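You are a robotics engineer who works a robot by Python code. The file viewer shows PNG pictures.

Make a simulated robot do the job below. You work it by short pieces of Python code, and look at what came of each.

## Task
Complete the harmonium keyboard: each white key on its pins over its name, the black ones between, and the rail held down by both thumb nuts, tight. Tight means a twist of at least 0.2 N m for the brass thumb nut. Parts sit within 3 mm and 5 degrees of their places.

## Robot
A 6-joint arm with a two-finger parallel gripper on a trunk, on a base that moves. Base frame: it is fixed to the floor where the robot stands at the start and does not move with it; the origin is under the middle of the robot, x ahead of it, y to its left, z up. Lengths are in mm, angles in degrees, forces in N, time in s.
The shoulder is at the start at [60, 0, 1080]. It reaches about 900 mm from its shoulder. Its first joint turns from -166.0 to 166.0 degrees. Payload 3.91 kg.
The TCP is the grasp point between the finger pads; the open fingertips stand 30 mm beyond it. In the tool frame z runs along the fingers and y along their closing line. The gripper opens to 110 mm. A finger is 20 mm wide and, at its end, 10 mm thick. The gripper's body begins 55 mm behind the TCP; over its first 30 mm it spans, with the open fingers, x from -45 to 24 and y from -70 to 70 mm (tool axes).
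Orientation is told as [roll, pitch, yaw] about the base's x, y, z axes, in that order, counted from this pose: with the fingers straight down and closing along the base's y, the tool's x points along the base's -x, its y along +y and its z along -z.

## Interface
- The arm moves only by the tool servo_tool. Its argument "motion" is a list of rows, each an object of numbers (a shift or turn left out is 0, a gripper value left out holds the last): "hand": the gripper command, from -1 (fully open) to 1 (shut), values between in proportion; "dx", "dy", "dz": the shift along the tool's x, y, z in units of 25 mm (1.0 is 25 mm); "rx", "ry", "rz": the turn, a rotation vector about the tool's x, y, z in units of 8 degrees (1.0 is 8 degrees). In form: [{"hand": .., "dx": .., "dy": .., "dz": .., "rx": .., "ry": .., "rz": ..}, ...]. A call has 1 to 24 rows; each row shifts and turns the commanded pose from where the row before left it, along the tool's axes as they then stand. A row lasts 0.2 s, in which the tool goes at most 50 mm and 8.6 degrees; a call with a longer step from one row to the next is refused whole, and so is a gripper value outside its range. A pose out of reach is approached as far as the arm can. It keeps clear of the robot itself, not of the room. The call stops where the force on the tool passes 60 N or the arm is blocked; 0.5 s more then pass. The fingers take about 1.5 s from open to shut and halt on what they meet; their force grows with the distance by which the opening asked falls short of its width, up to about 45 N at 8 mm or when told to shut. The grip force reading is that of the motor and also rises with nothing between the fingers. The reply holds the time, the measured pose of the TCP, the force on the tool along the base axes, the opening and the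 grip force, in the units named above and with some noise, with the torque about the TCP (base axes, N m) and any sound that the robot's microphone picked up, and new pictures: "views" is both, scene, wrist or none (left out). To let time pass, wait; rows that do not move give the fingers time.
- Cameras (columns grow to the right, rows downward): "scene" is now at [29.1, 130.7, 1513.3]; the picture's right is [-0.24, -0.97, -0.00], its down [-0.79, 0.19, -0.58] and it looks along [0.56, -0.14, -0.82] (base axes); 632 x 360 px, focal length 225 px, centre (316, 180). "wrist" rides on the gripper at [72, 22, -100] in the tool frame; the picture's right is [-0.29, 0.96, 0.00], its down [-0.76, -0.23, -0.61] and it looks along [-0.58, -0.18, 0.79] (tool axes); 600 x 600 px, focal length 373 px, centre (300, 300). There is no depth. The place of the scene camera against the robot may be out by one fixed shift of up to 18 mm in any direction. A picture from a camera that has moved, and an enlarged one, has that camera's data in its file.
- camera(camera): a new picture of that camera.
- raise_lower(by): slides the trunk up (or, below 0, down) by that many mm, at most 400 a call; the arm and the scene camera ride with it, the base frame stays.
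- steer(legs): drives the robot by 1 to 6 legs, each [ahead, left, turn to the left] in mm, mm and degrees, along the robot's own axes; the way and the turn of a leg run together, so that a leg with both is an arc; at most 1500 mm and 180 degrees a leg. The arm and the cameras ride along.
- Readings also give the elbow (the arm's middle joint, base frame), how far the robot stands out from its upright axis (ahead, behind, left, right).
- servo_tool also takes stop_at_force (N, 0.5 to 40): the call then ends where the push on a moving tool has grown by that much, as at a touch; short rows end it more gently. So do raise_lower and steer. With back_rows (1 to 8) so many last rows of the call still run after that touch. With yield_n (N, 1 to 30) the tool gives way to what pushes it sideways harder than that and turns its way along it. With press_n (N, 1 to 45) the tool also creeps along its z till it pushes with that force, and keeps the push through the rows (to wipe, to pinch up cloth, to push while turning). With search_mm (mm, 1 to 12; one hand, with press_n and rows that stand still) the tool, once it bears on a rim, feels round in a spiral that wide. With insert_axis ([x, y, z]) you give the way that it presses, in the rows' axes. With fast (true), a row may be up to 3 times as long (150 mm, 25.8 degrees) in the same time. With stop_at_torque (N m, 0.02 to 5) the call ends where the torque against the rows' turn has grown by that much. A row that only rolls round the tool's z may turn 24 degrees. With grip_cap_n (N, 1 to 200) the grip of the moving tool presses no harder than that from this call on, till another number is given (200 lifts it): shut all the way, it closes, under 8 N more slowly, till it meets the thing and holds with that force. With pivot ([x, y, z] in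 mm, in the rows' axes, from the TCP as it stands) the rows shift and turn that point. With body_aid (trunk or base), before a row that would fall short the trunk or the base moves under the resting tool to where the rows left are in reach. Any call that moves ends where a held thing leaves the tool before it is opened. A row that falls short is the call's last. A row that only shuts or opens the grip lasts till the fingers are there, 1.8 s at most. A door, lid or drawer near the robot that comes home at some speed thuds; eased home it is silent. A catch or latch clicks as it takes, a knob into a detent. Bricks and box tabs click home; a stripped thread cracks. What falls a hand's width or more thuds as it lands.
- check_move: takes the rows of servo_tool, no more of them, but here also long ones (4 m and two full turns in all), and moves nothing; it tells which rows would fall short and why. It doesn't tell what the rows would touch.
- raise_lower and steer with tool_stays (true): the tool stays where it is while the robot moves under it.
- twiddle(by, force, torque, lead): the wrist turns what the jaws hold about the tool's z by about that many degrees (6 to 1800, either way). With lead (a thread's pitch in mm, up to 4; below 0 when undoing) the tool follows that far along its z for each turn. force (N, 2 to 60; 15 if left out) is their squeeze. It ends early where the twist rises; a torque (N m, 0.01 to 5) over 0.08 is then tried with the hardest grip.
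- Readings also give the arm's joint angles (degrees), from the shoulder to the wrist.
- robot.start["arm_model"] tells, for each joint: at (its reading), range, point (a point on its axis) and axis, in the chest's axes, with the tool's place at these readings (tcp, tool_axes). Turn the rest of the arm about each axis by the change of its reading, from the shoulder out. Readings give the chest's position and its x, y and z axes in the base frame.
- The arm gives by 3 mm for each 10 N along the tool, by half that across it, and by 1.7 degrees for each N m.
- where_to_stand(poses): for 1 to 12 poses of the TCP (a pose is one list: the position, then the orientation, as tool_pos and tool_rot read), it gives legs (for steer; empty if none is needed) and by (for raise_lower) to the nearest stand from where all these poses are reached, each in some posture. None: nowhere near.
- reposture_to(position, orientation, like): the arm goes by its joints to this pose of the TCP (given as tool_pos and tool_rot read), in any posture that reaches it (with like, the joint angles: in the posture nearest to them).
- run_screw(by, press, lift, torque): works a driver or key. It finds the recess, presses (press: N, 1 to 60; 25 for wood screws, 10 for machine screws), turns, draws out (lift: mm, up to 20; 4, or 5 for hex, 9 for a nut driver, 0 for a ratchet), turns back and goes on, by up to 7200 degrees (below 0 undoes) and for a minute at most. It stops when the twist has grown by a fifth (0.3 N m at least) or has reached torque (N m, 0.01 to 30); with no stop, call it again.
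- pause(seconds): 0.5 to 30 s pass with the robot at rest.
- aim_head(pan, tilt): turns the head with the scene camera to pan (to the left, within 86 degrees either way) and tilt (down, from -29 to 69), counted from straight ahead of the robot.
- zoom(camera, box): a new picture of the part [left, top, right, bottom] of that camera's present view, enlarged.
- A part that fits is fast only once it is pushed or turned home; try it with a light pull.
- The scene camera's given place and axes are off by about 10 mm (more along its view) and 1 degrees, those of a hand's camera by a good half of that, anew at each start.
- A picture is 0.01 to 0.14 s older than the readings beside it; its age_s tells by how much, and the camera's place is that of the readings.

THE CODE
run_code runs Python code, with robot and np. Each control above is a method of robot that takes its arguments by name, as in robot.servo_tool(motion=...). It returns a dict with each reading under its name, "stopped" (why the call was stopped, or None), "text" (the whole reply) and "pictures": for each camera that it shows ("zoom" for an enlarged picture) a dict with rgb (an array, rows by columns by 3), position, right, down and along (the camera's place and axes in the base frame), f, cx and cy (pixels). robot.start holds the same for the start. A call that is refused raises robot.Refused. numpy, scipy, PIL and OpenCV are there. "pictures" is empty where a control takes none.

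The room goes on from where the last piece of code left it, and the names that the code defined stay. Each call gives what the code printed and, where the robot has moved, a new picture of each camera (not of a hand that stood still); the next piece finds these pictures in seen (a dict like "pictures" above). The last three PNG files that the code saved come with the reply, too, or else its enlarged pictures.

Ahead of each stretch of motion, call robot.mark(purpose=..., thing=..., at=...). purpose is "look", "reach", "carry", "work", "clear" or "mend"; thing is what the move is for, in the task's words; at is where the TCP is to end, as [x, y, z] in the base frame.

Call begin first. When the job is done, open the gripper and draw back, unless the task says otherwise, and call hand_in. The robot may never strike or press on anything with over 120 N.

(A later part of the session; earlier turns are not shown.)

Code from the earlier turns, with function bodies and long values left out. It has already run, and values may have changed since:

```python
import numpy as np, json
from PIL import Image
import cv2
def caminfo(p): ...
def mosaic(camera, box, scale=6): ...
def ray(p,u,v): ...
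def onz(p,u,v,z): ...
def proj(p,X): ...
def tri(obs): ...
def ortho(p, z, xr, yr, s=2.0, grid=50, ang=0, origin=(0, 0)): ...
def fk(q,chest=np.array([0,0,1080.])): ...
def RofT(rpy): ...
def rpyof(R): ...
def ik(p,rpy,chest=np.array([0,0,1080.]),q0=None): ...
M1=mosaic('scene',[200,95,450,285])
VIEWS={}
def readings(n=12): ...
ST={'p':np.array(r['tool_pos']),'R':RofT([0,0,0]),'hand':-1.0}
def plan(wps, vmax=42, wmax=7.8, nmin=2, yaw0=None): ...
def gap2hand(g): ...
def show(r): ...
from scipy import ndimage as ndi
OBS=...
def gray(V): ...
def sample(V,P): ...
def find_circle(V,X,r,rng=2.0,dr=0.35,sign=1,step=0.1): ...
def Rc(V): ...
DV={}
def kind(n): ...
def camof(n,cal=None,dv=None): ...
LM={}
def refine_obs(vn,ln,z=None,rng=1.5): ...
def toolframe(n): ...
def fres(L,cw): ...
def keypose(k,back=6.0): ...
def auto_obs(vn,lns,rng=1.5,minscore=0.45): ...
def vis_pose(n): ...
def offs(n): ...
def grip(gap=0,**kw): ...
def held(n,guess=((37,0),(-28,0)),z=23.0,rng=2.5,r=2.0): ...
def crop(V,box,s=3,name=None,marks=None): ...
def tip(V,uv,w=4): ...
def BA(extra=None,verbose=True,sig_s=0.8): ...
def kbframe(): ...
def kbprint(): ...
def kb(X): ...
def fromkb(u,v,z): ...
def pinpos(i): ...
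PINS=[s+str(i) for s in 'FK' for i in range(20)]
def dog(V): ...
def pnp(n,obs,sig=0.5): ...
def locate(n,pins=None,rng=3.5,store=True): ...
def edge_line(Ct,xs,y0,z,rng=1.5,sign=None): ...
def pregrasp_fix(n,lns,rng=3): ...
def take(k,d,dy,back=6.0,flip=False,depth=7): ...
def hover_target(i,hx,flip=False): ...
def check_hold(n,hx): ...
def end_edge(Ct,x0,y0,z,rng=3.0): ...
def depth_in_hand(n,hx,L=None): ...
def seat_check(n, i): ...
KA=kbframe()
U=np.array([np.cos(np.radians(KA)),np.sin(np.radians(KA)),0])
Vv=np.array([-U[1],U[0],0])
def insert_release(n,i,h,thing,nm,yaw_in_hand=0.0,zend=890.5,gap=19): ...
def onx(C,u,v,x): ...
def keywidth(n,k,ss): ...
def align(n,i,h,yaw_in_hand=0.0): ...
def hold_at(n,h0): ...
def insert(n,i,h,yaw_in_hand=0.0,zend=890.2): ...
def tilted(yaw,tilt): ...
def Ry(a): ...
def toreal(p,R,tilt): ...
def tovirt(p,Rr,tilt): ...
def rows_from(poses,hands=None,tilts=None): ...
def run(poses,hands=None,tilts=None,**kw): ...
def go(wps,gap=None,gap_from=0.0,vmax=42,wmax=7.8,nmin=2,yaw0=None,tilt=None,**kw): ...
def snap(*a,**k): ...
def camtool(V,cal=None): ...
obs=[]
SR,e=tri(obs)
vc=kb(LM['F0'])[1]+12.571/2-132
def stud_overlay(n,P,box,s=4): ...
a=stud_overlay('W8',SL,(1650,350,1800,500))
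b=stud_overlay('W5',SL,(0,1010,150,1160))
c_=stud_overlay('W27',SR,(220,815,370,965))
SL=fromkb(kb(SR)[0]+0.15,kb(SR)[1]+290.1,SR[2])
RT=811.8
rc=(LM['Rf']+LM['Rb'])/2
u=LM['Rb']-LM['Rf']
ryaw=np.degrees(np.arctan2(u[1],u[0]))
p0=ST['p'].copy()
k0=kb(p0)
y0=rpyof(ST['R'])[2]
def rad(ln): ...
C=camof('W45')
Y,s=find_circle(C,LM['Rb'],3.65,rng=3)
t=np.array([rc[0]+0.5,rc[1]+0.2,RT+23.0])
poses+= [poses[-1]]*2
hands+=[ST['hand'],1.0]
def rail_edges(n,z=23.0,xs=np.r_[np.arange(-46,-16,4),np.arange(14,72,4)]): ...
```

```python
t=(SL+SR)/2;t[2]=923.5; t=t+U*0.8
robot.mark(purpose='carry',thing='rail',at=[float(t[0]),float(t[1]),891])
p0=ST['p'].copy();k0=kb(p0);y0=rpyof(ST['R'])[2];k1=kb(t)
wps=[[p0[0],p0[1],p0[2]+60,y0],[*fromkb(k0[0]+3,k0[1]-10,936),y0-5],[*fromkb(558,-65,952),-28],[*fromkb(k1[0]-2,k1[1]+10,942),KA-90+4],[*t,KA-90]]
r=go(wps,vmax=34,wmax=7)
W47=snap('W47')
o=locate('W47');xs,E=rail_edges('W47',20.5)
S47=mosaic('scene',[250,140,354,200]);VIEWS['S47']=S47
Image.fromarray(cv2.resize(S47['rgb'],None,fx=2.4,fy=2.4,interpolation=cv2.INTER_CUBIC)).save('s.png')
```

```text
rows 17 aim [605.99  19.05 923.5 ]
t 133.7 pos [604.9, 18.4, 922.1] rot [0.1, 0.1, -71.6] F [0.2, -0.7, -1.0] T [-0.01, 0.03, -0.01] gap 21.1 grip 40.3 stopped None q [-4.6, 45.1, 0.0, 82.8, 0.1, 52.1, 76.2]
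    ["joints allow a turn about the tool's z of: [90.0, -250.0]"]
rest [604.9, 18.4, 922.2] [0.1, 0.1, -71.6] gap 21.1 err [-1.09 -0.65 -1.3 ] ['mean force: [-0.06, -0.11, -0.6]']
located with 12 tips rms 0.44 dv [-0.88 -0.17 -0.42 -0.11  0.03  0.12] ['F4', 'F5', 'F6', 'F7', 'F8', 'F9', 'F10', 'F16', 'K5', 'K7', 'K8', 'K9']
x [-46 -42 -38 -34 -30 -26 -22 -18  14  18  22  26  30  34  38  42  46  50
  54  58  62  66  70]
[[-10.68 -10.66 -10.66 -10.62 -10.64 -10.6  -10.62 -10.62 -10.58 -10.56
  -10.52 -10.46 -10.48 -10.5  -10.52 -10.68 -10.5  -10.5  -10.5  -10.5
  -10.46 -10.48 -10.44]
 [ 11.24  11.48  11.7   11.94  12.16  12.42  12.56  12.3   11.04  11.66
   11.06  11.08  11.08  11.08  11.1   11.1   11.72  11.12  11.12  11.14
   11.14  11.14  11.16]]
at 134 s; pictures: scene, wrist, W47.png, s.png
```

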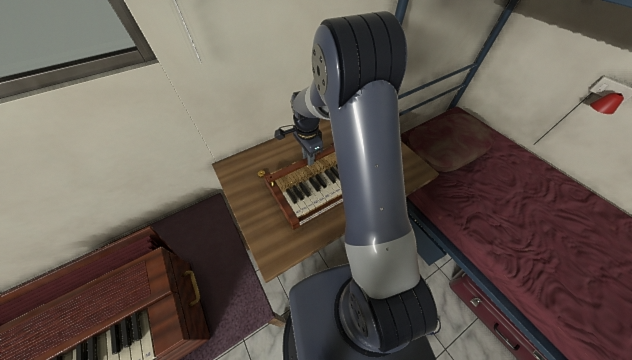

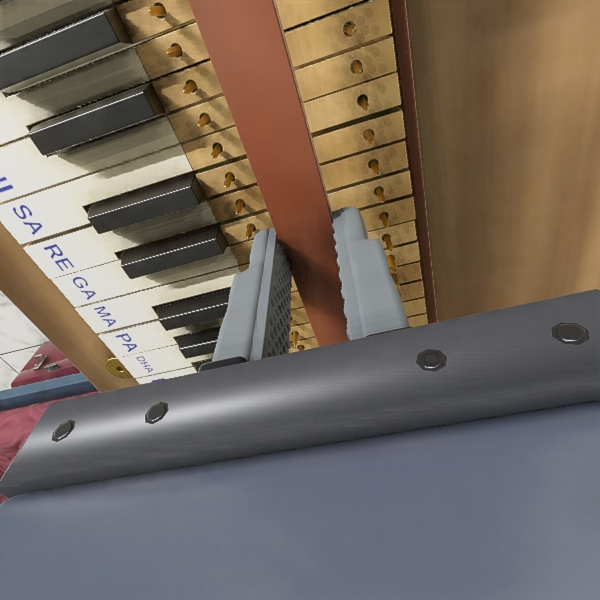

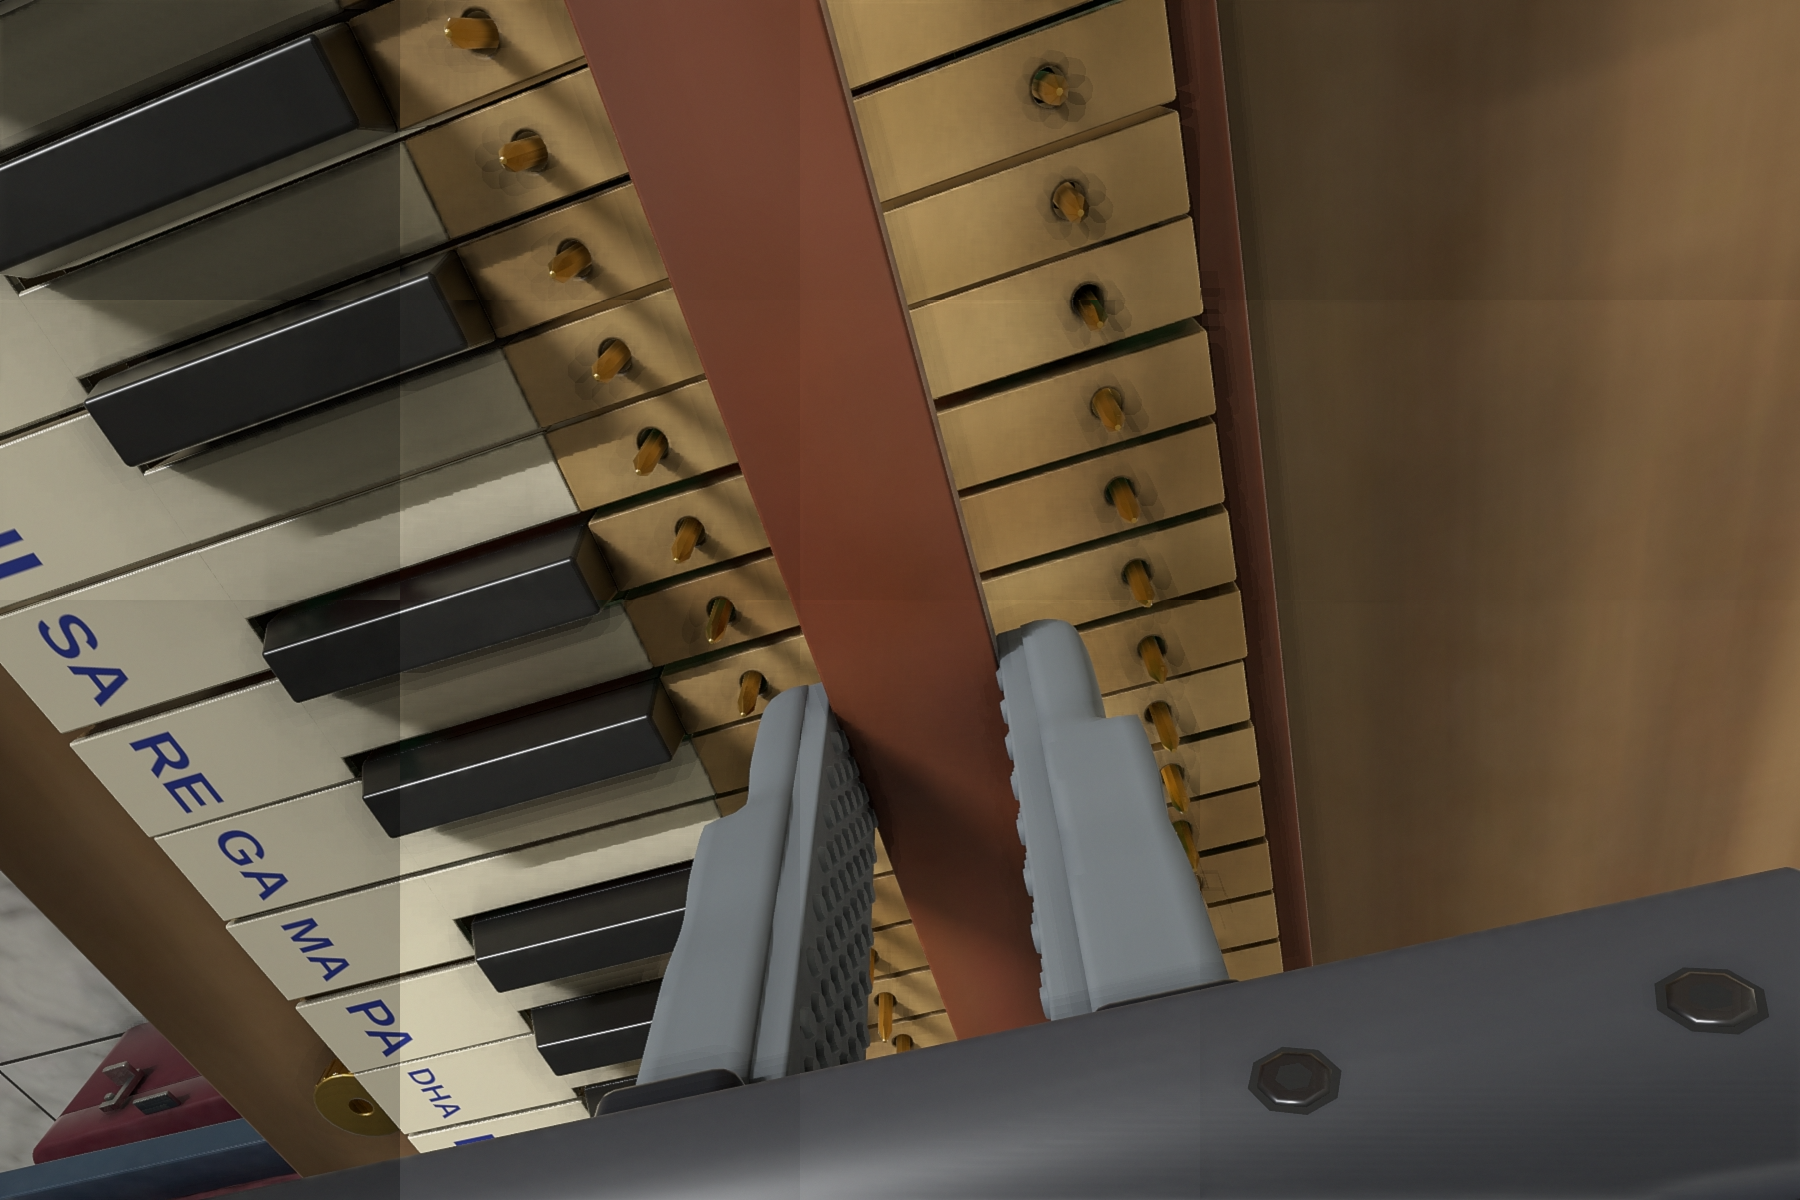

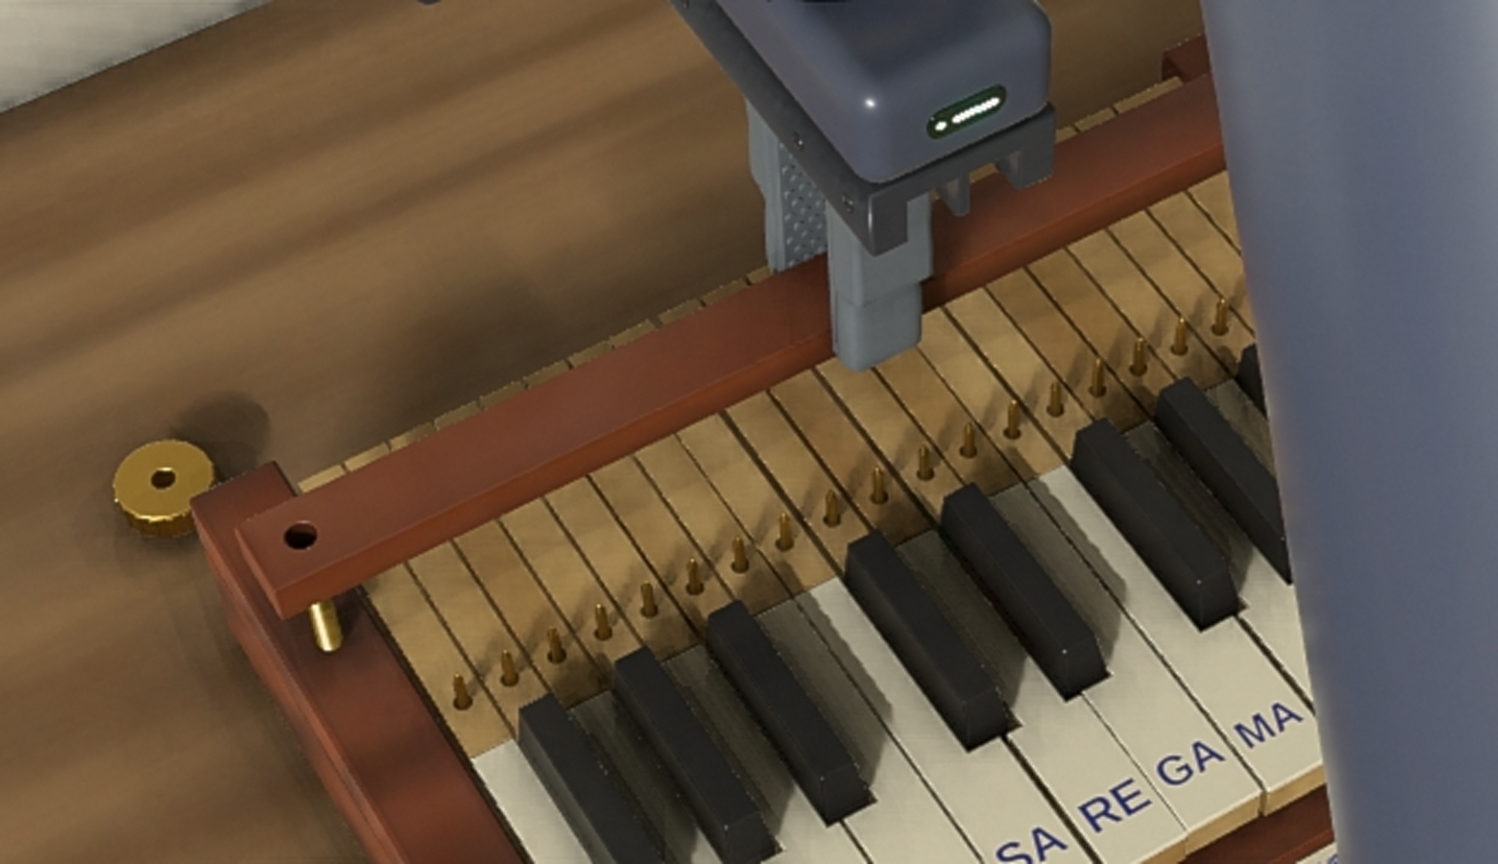

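```python
def scene_reg(n,patches):
    # shift of a later scene view against M1, from unchanged patches (kb u,v,z)
    C=camof(n);C1=camof('M1');out=[]
    for (u,v,z,s) in patches:
        A=ortho(C1,z,(u-s-3,u+s+3),(v-s-3,v+s+3),s=6,grid=0,ang=KA).astype(np.float32).mean(2)
        B=ortho(C,z,(u-s,u+s),(v-s,v+s),s=6,grid=0,ang=KA).astype(np.float32).mean(2)
        m=cv2.matchTemplate(np.log(A+10),np.log(B+10),cv2.TM_CCOEFF_NORMED);j,i=np.unravel_index(m.argmax(),m.shape)
        out.append((-(j-18)/6,-(i-18)/6,m.max()))
    return np.array(out)
reg=scene_reg('S47',[(545,-60,858,12),(545,-100,858,12),(690,-8,813,9),(440,-60,858,12),(568,-27,858,6)]);print('M1 minus this view (u,v,score)\n',reg.round(2))
p,R=vis_pose('W47');print('tcp',kb(p).round(2),rpyof(R).round(2))
def railpt(x): return p+R@np.array([x,0.22+0.0018*x,20.5])
print('left end',kb(railpt(145)).round(2),'right end',kb(railpt(-145)).round(2),'studs',kb(SL).round(2),kb(SR).round(2))
C=camof('S47');zt=railpt(145)[2]
Y,s=find_circle(C,onz(C,300/2.4,535/2.4,zt),3.65,rng=1.5,dr=0.5);print('left hole by scene',kb(Y).round(2),s)
C1=camof('M1');print('stud L in M1: top',proj(C1,SL).round(1),'foot',proj(C1,[SL[0],SL[1],858.3]).round(1))
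a=np.linspace(0,6.28,12,endpoint=False)
im1=crop(M1,(400,490,470,560),8,marks=[proj(C1,[SL[0]+3*np.cos(t),SL[1]+3*np.sin(t),z]) for t in a for z in (858.3,883.5)])
im2=crop(S47,(95,205,165,275),8,marks=[proj(C,[SL[0]+3*np.cos(t),SL[1]+3*np.sin(t),858.3]) for t in a]+[proj(C,[SL[0]+3.65*np.cos(t),SL[1]+3.65*np.sin(t),zt]) for t in a])
C4=camof('W47');im3=crop(W47,(430,0,1230,760),560/760,marks=[proj(C4,LM[l]) for l in PINS])
Image.fromarray(np.hstack([im1,im2,im3[:560]])).save('c.png')
```

```text
M1 minus this view (u,v,score)
 [[ 0.    0.    0.96]
 [ 0.    0.    0.96]
 [ 0.    0.    0.97]
 [ 1.5  -2.17  0.85]
 [-1.   -0.5   0.96]]
tcp [ 580.28 -171.15  922.97] [-1.000e-02 -1.500e-01 -7.149e+01]
left end [580.12 -26.21 902.08] right end [ 580.86 -316.21  902.86] studs [580.71 -26.75 885.18] [ 580.56 -316.85  885.18]
left hole by scene [579.8  -26.6  902.08] 0.9849879145622253
stud L in M1: top [428.7 509.7] foot [436.4 536.6]
at 134 s; pictures: c.png
```

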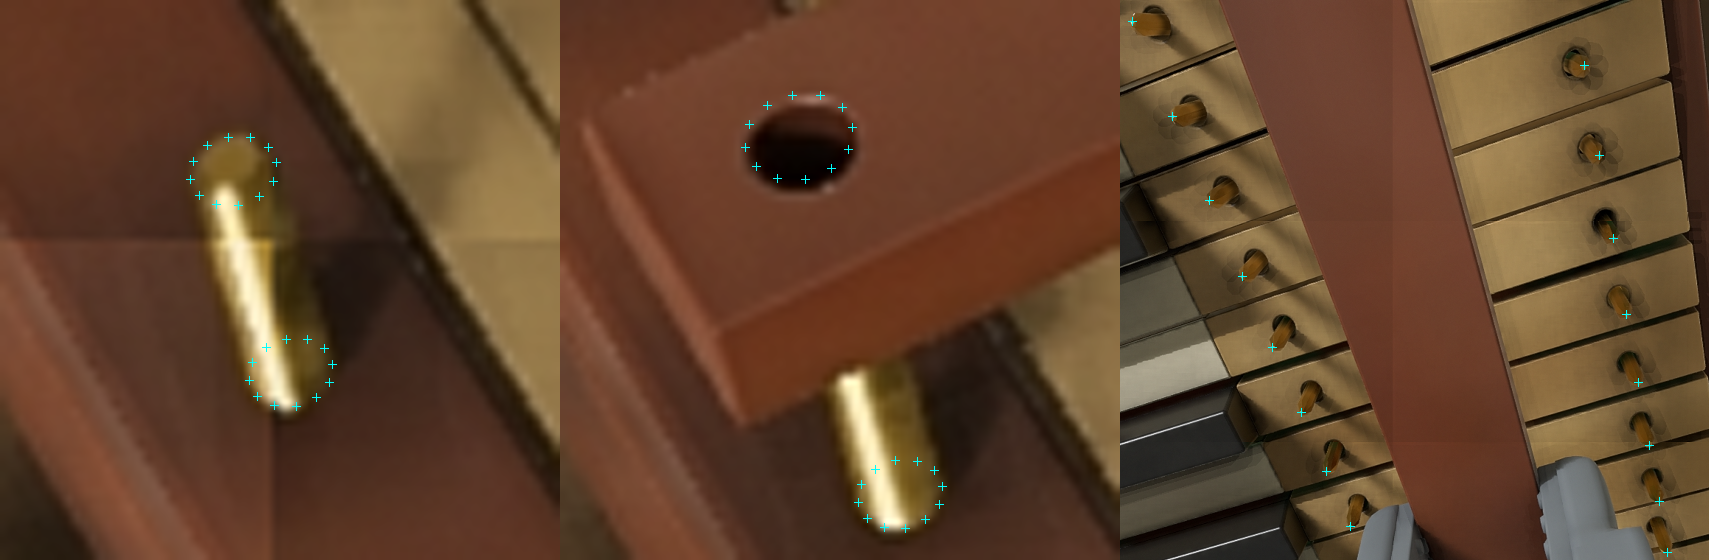

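```python
y=rpyof(ST['R'])[2]-0.18;p0=ST['p']+U*0.4-Vv*0.1
poses=[(p0+[0,0,-dz],RofT([0,0,y])) for dz in [2,5,8.5,13,18,23,27,30,32,33.5,34.7]]
r=run(poses,stop_at_force=6)
W48=snap('W48')
o=locate('W48');p,R=vis_pose('W48');print('tcp',kb(p).round(2),rpyof(R).round(2));xs,E=rail_edges('W48',20.5)
S48=mosaic('scene',[250,140,354,200]);VIEWS['S48']=S48
Image.fromarray(cv2.resize(S48['rgb'],None,fx=2.4,fy=2.4,interpolation=cv2.INTER_CUBIC)).save('s.png')
```

```text
rows 11 aim [606.4   19.08 888.8 ]
t 137.1 pos [605.4, 19.0, 892.7] rot [0.1, 0.1, -71.6] F [0.3, -0.3, -0.3] T [0.01, 0.0, -0.02] gap 21.1 grip 40.4 stopped stopped in row 11: the force on the tool changed by as much as was asked; the commanded pose now lies on the row's line, as far along as the tool got q [-4.6, 48.5, 0.0, 83.4, 0.2, 48.1, 76.1]
    ["joints allow a turn about the tool's z of: [90.0, -250.0]", "stopped in row 11: the force on the tool changed by as much as was asked; the commanded pose now lies on the row's line, as far along as the tool got"]
rest [605.4, 19.0, 892.7] [0.1, 0.1, -71.6] gap 21.1 err [0. 0. 0.] ['mean force: [-0.13, 0.26, -0.29]']
located with 14 tips rms 0.3 dv [-0.36  1.36  0.53  0.02 -0.05 -0.02] ['F3', 'F4', 'F5', 'F6', 'F7', 'F8', 'F9', 'K5', 'K6', 'K7', 'K8', 'K9', 'K10', 'K13']
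tcp [ 579.76 -171.11  891.87] [ 8.000e-02  3.000e-02 -7.155e+01]
x [-46 -42 -38 -34 -30 -26 -22 -18  14  18  22  26  30  34  38  42  46  50
  54  58  62  66  70]
[[-10.84 -10.62 -10.78 -10.68 -10.66 -10.6  -10.64 -10.62 -10.56 -10.66
  -10.72 -10.5  -10.5  -10.62 -10.52 -10.5  -10.54 -10.48 -10.5  -10.44
  -10.48 -10.46 -10.58]
 [ 11.24  11.48  11.68  11.94  12.16  12.4   12.56  12.42  11.62  11.66
   11.66  11.66  11.66  11.68  11.68  11.68  11.7   11.7   11.7   11.7
   11.72  11.7   11.72]]
at 138 s; pictures: scene, wrist, W48.png, s.png
```

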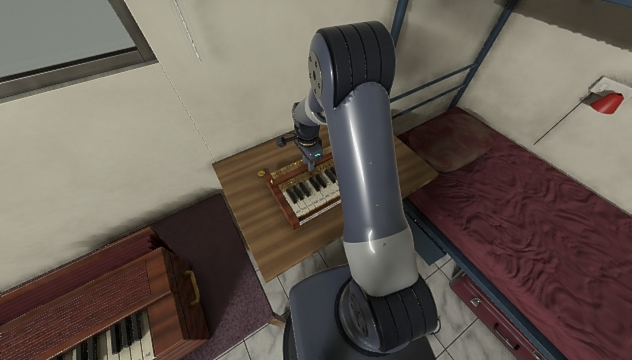

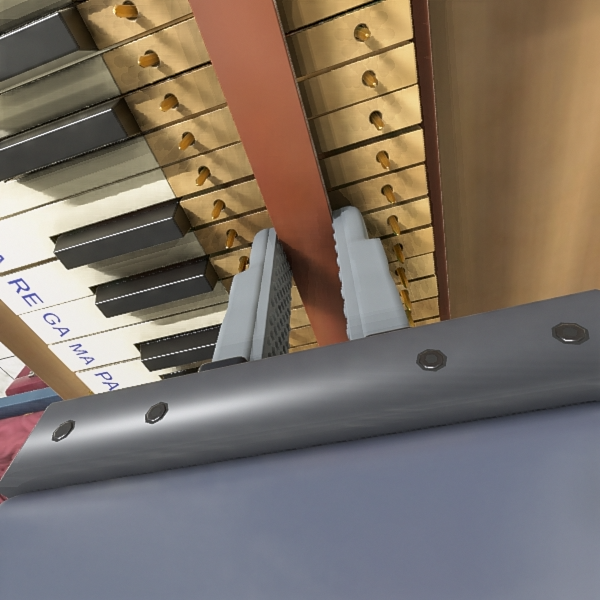

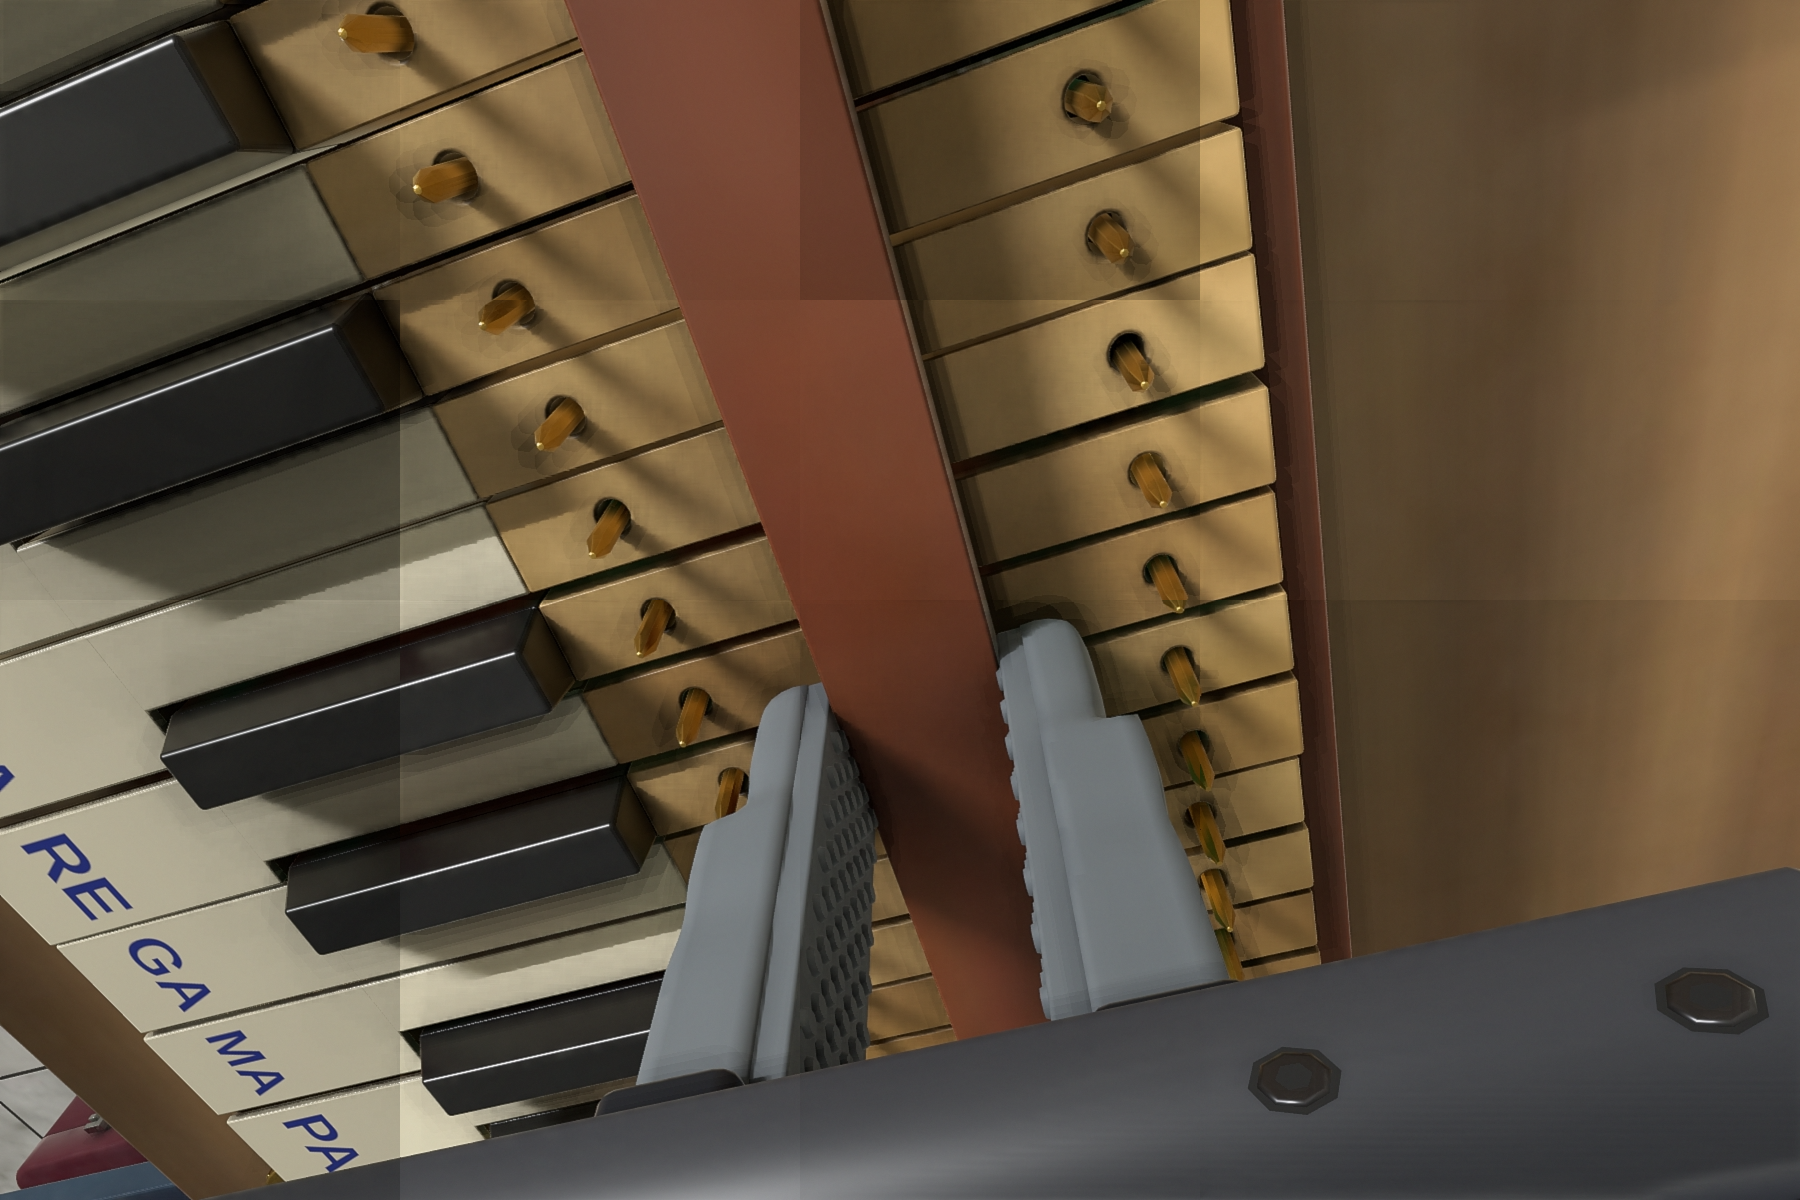

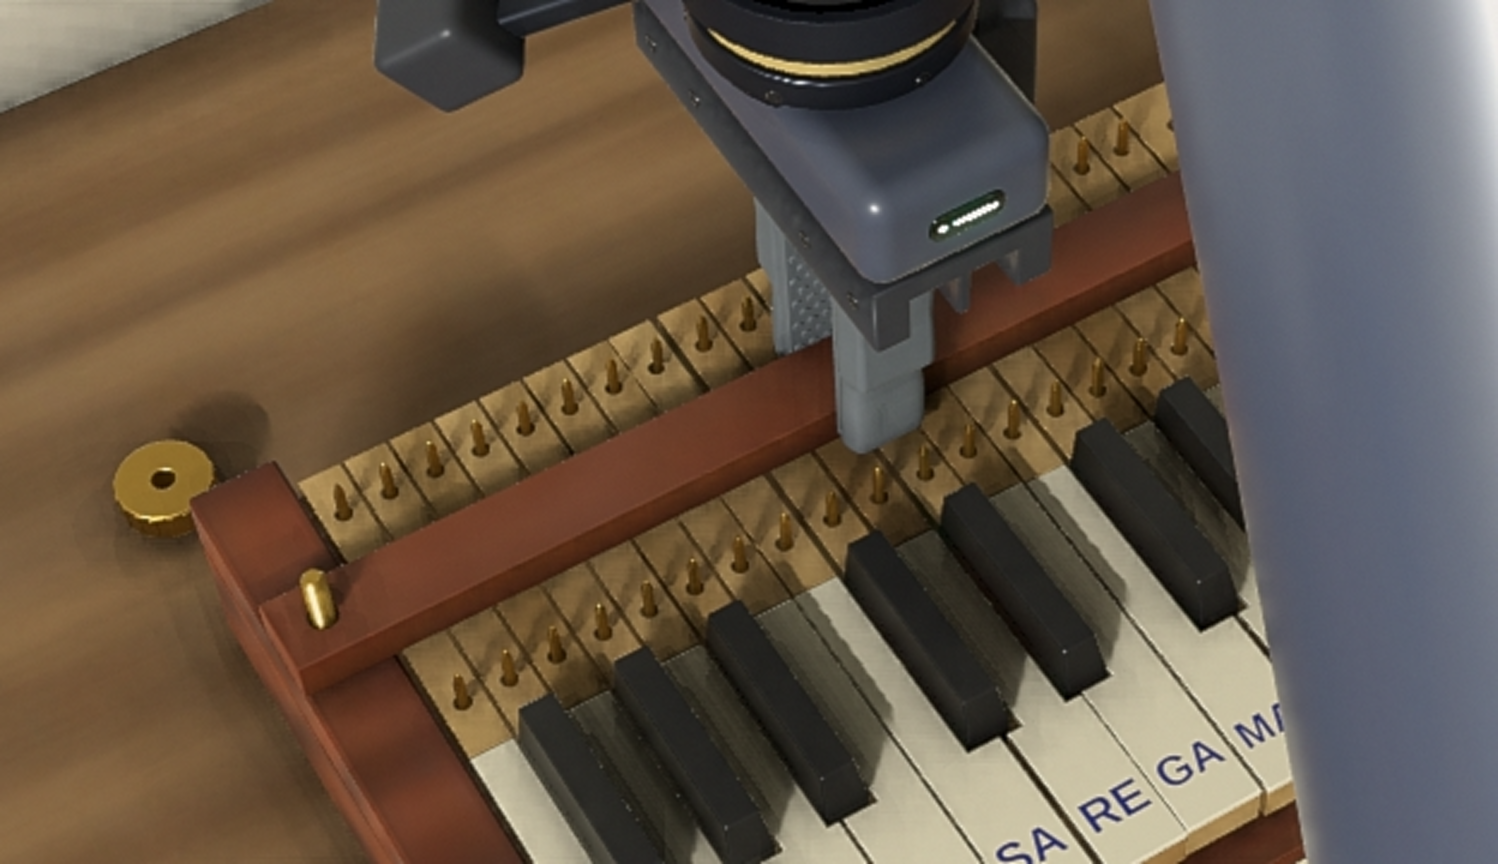

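```python
ST['p']=np.array([606.4,19.08,891.9]);ST['R']=RofT([0,0,y])
robot.mark(purpose='clear',thing='rail',at=[606,19,920])
r=grip(29)
for n,l in [('W8','N1'),('W13','N1'),('W9','N1')]: auto_obs(n,[l],rng=2)
print('N1',LM['N1'].round(2),kb(LM['N1']).round(2),'N2',LM['N2'].round(2),kb(LM['N2']).round(2))
X,e=tri([(camof(v),*OBS[v]['N1']) for v in OBS if 'N1' in OBS[v]]);print('N1 tri',X.round(2),e);LM['N1']=X
a=np.linspace(0,6.28,24,endpoint=False)
ims=[]
for n,l in [('W13','N1'),('W4','N2'),('W32','N2'),('M1','N2')]:
    C=camof(n);P=LM[l];u=proj(C,P)
    if n in('W13','W4'):
        print(n,[(r_,round(find_circle(C,P,r_,rng=0.5,dr=0.3,sign=-1)[1],2)) for r_ in [11.5,12,12.5,13,13.5,14]],[(r_,round(find_circle(C,P,r_,rng=0.5,dr=0.25)[1],2)) for r_ in [2.4,2.6,2.8,3.0,3.2,3.4]])
    w=120 if n!='M1' else 48
    l0=int(np.clip(u[0]-w,0,C['rgb'].shape[1]-2*w));t0=int(np.clip(u[1]-w,0,C['rgb'].shape[0]-2*w))
    ims.append(crop(VIEWS[n],(l0,t0,l0+2*w,t0+2*w),240/w,marks=[proj(C,P+[13*np.cos(t),13*np.sin(t),dz]) for t in a for dz in (0,-8)]))
Image.fromarray(np.hstack(ims)).save('c.png')
C=camof('W11');cp=C['position'];e_=(cp-SR)*[1,1,0];e_/=np.linalg.norm(e_)
zs=np.arange(861,881,0.02);g=sample(C,SR*[1,1,0]+3*e_+zs[:,None]*np.array([0,0,1.]));g-=ndi.gaussian_filter1d(g,50)
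fs=np.arange(0.3,2.5,0.005);sp=[abs((g*np.exp(2j*np.pi*f*zs)).sum()) for f in fs];print('pitch',1/fs[np.argmax(sp)])
```

```text
t 138.3 pos [605.2, 18.2, 890.7] rot [0.0, 0.0, -71.6] F [0.5, 0.2, -0.1] T [0.0, 0.0, 0.01] gap 28.9 grip 0.0 stopped None q [-4.6, 48.6, 0.0, 83.2, 0.1, 48.3, 76.2]
    ['mean force: [0.02, -0.18, -0.02]', "joints allow a turn about the tool's z of: [90.0, -250.0]"]
N1 score 0.79 shift [ 0.46 -0.59] px [1563.  813.]
N1 score 0.81 shift [ 0.35 -0.55] px [1695.  776.]
N1 score 0.81 shift [ 0.24 -0.61] px [1614.  870.]
N1 [653.19 196.5  813.89] [681.87 -18.08 813.89] N2 [ 450.2  -152.7   813.78] [ 379.68 -286.08  813.78]
N1 tri [654.09 196.62 812.94] [0.06, 0.11, 0.16, 0.02, 0.09]
W13 [(11.5, 0.17), (12, 0.2), (12.5, 0.29), (13, 0.75), (13.5, 0.48), (14, 0.27)] [(2.4, 0.61), (2.6, 0.65), (2.8, 0.73), (3.0, 0.79), (3.2, 1.05), (3.4, 0.94)]
W4 [(11.5, 0.07), (12, 0.02), (12.5, 0.28), (13, 0.62), (13.5, 0.43), (14, 0.28)] [(2.4, 0.43), (2.6, 0.45), (2.8, 0.49), (3.0, 0.56), (3.2, 0.77), (3.4, 0.73)]
pitch 0.9852216748768468
at 138 s; pictures: scene, wrist, c.png
```

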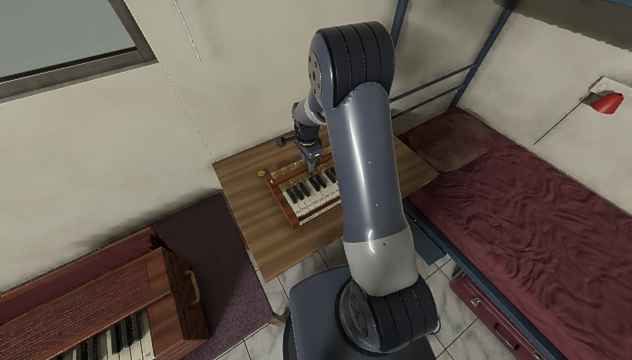

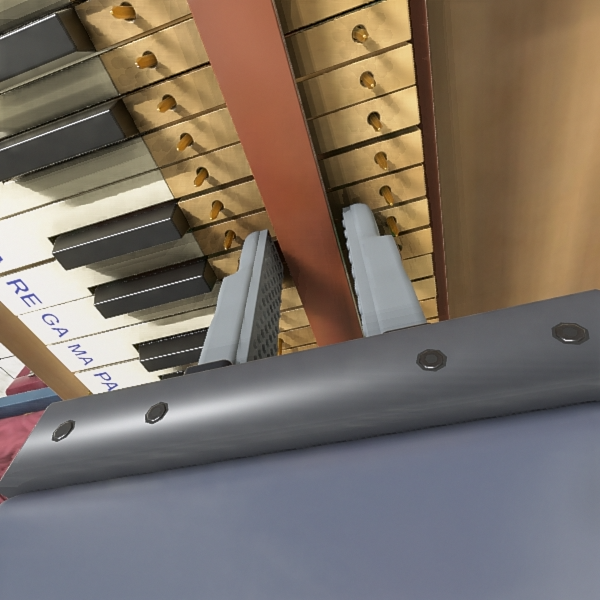

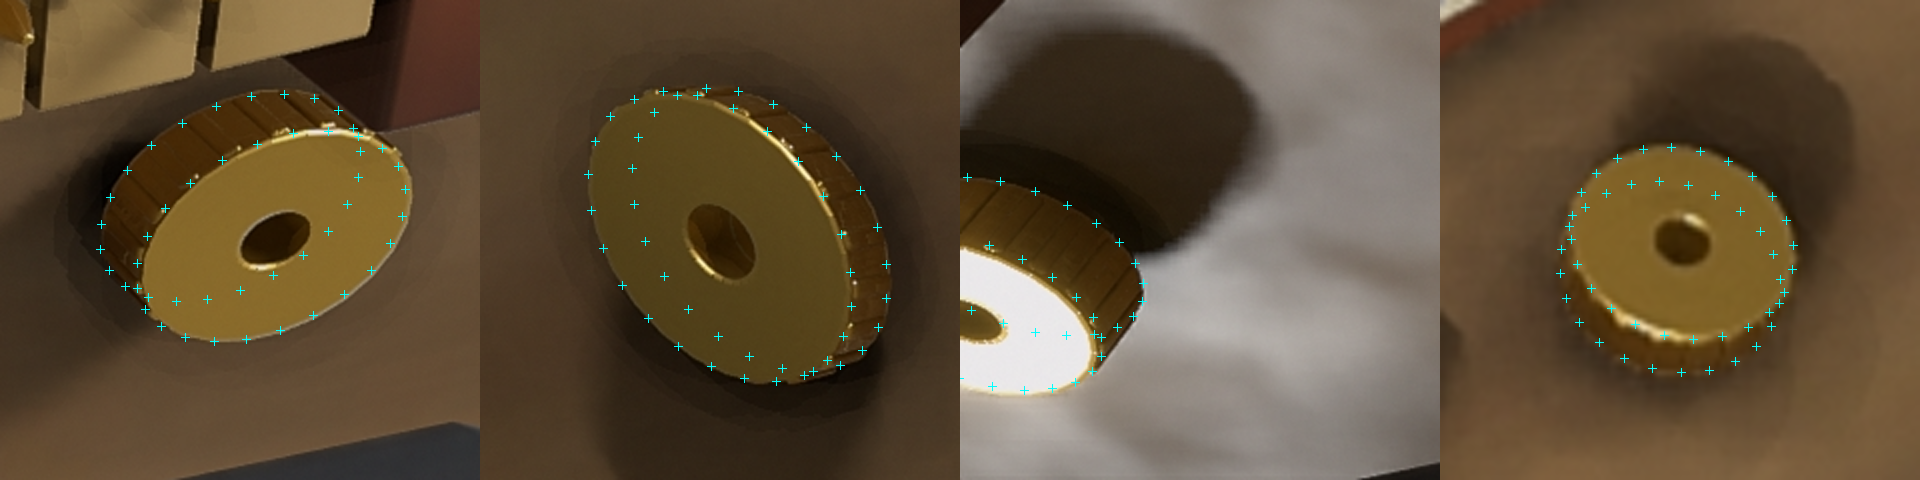

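```python
NT=813.4
def rad(ln): return 3.2 if ln[0]=='N' else (3.65 if ln in('Rf','Rb') else 2.0)
c=onz(camof('W13'),*OBS['W13']['N1'],NT);LM['N1']=c.copy();print(c)
robot.mark(purpose='reach',thing='brass thumb nut (left)',at=[float(c[0]),float(c[1]),NT+21])
p0=ST['p'].copy();k0=kb(p0);k1=kb(c);y0=rpyof(ST['R'])[2]
r=go([[*fromkb(k0[0],k0[1]+1,p0[2]+26),y0+1],[*fromkb(635,-100,938),-28],[*fromkb(k1[0]-2,k1[1]-8,912),KA-5],[c[0],c[1],866,KA]],gap=42,gap_from=0.2)
W49=snap('W49')
Ct=camtool(W49);p,R=vis_pose('W49');z=p[2]-NT
Y,s=find_circle(Ct,[0,0,z],3.2,rng=3);print('hole in tool',Y.round(2),s)
for dz in [-3,-2,-1,0,1,2,3]:
    Y2,s=find_circle(Ct,Ct['position']+(Y-Ct['position'])*(z+dz-Ct['position'][2])/(z-Ct['position'][2]),13.0,rng=0.4,dr=0.25,sign=-1);print(dz,Y2.round(2),round(s,2))
S49=mosaic('scene',[250,135,376,235]);Image.fromarray(cv2.resize(S49['rgb'],None,fx=1.8,fy=1.8,interpolation=cv2.INTER_CUBIC)).save('s.png')
```

```text
[653.82613134 196.35454304 813.4       ]
rows 15 aim [653.83 196.35 866.  ]
t 141.8 pos [653.1, 196.7, 865.7] rot [0.0, 0.0, 18.2] F [-0.4, -0.2, 0.2] T [-0.04, -0.02, -0.02] gap 41.9 grip 0.0 stopped None q [-22.2, 61.7, 0.0, 61.1, 0.0, 57.1, 4.1]
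    ["joints allow a turn about the tool's z of: [160.0, -170.0]"]
rest [653.0, 196.6, 865.8] [0.0, 0.0, 18.1] gap 41.9 err [-0.83  0.25 -0.2 ] ['mean force: [0.38, 0.18, 0.37]']
hole in tool [-0.34 -1.37 52.53] 0.8189231753349304
-3 [ 1.07 -1.   49.53] 0.64
-2 [ 0.58 -1.09 50.53] 0.74
-1 [ 0.12 -1.25 51.53] 0.78
0 [-0.4  -1.34 52.53] 0.77
1 [-0.83 -1.46 53.53] 0.69
2 [-1.22 -1.59 54.53] 0.54
3 [-1.55 -1.31 55.53] 0.34
at 142 s; pictures: scene, wrist, W49.png, s.png
```

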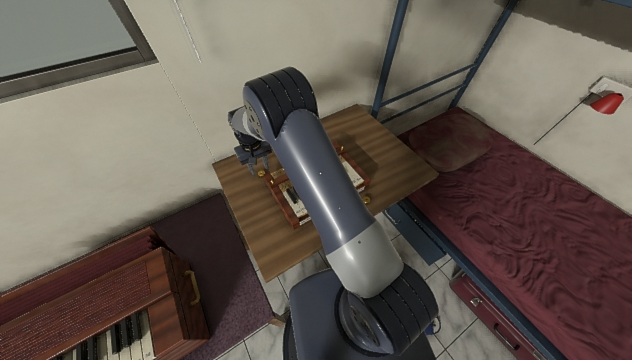

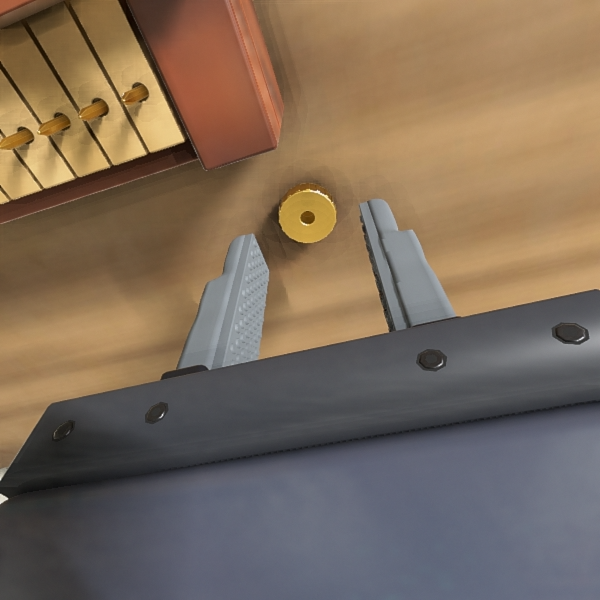

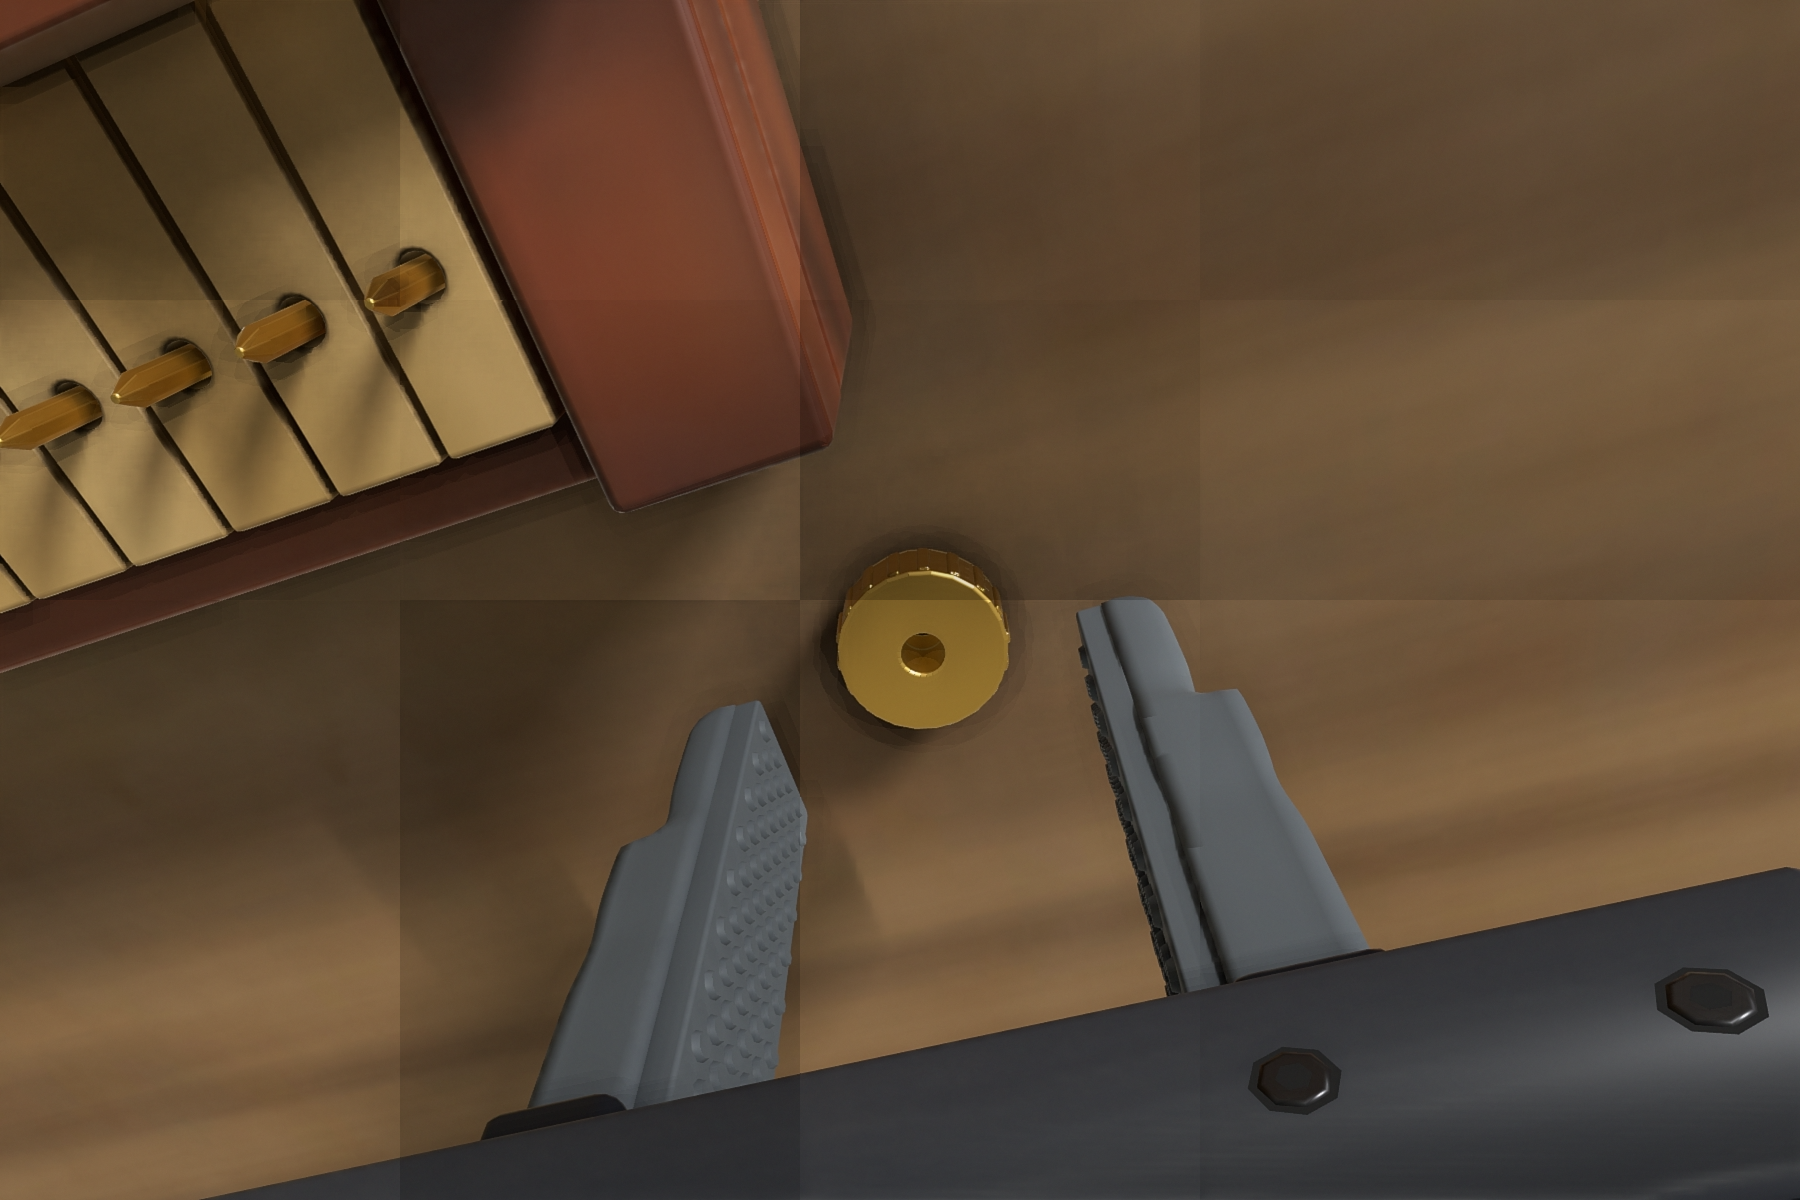

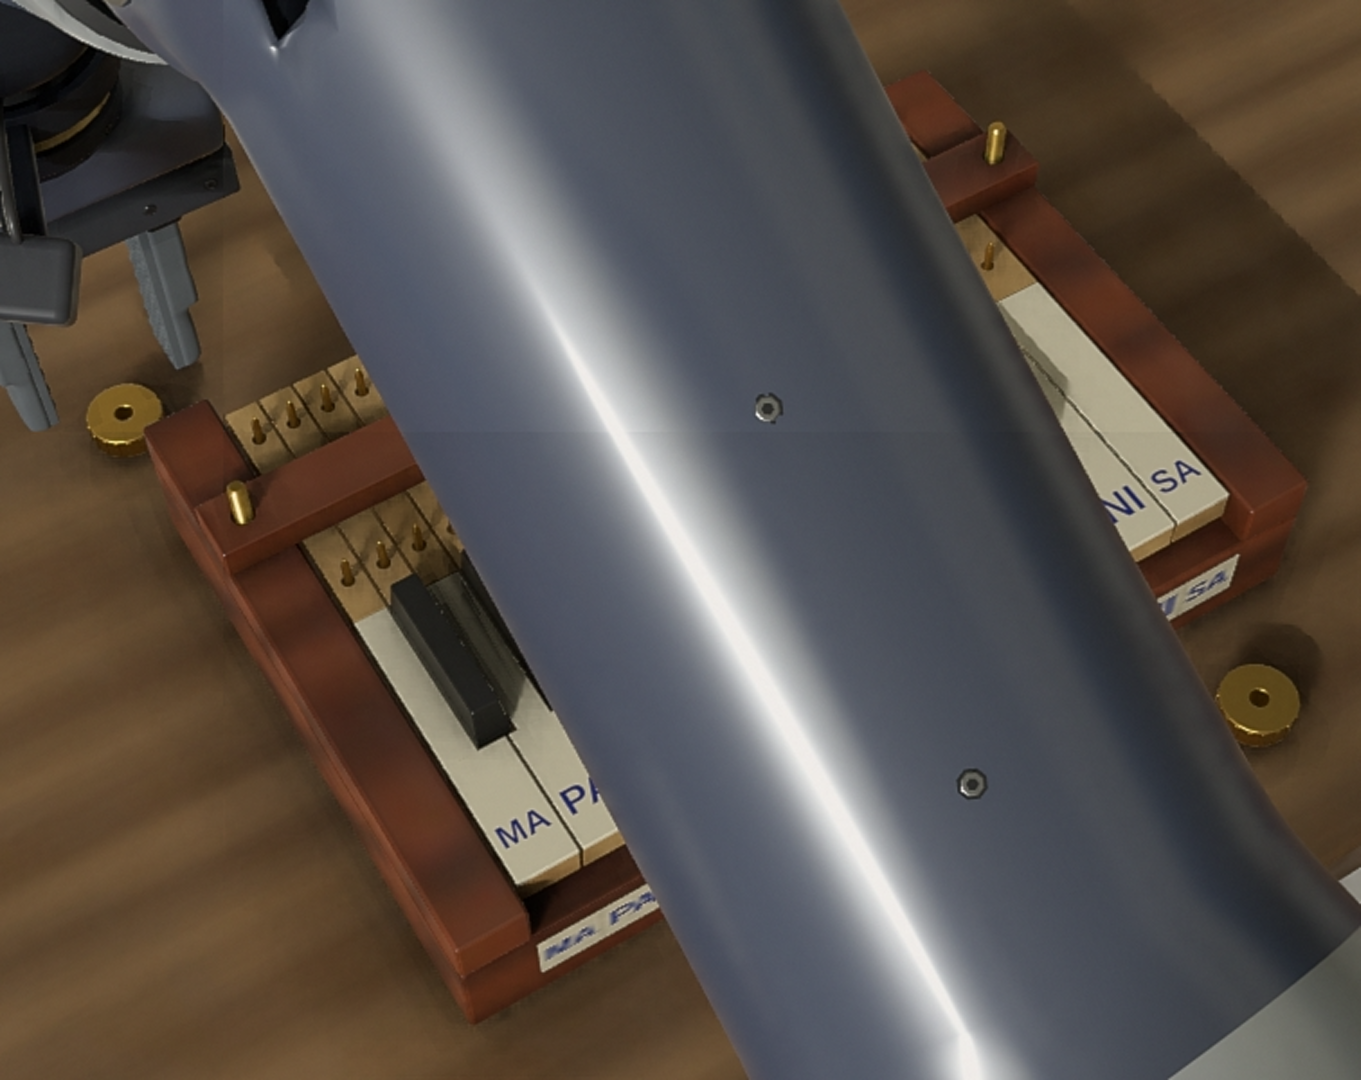

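```python
def nut_in_tool(n,z0,guess=(0,0),rng=3):
    Ct=camtool(VIEWS[n]);cp=Ct['position'];Y,s=find_circle(Ct,[*guess,z0],3.2,rng=rng);best=[]
    for dz in np.arange(-3,3.1,0.5):
        Y2,s2=find_circle(Ct,cp+(Y-cp)*(z0+dz-cp[2])/(z0-cp[2]),13.0,rng=0.4,dr=0.25,sign=-1);best.append((s2,dz,Y2))
    w=np.array([b[0] for b in best]);w=np.clip(w-0.85*w.max(),0,None);dz=(w*np.array([b[1] for b in best])).sum()/w.sum()
    Y=cp+(Y-cp)*(z0+dz-cp[2])/(z0-cp[2]);print('nut in tool',Y.round(2),'hole score',round(s,2),'rim score',round(max(b[0] for b in best),2));return Y
t=ST['p']+ST['R']@np.array([-0.4,-1.0,31.0])
r=go([[*t,KA]],gap=36,vmax=15,nmin=3)
W50=snap('W50',box=[200,130,420,340],scale=4)
Y=nut_in_tool('W50',21)
```

```text
rows 3 aim [654.52 195.53 835.  ]
t 143.3 pos [653.0, 196.5, 833.9] rot [0.0, 0.1, 18.1] F [0.6, 0.3, -0.7] T [-0.02, -0.02, -0.01] gap 35.9 grip 0.0 stopped None q [-22.2, 65.1, 0.0, 60.7, 0.0, 54.2, 4.1]
    ["joints allow a turn about the tool's z of: [160.0, -170.0]"]
rest [653.0, 196.5, 834.0] [0.0, 0.1, 18.1] gap 35.9 err [-1.52  0.97 -1.  ] ['mean force: [-0.13, -0.11, 0.01]']
nut in tool [-0.41 -0.77 20.23] hole score 0.8 rim score 0.9
at 144 s; pictures: scene, wrist, W50.png
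```

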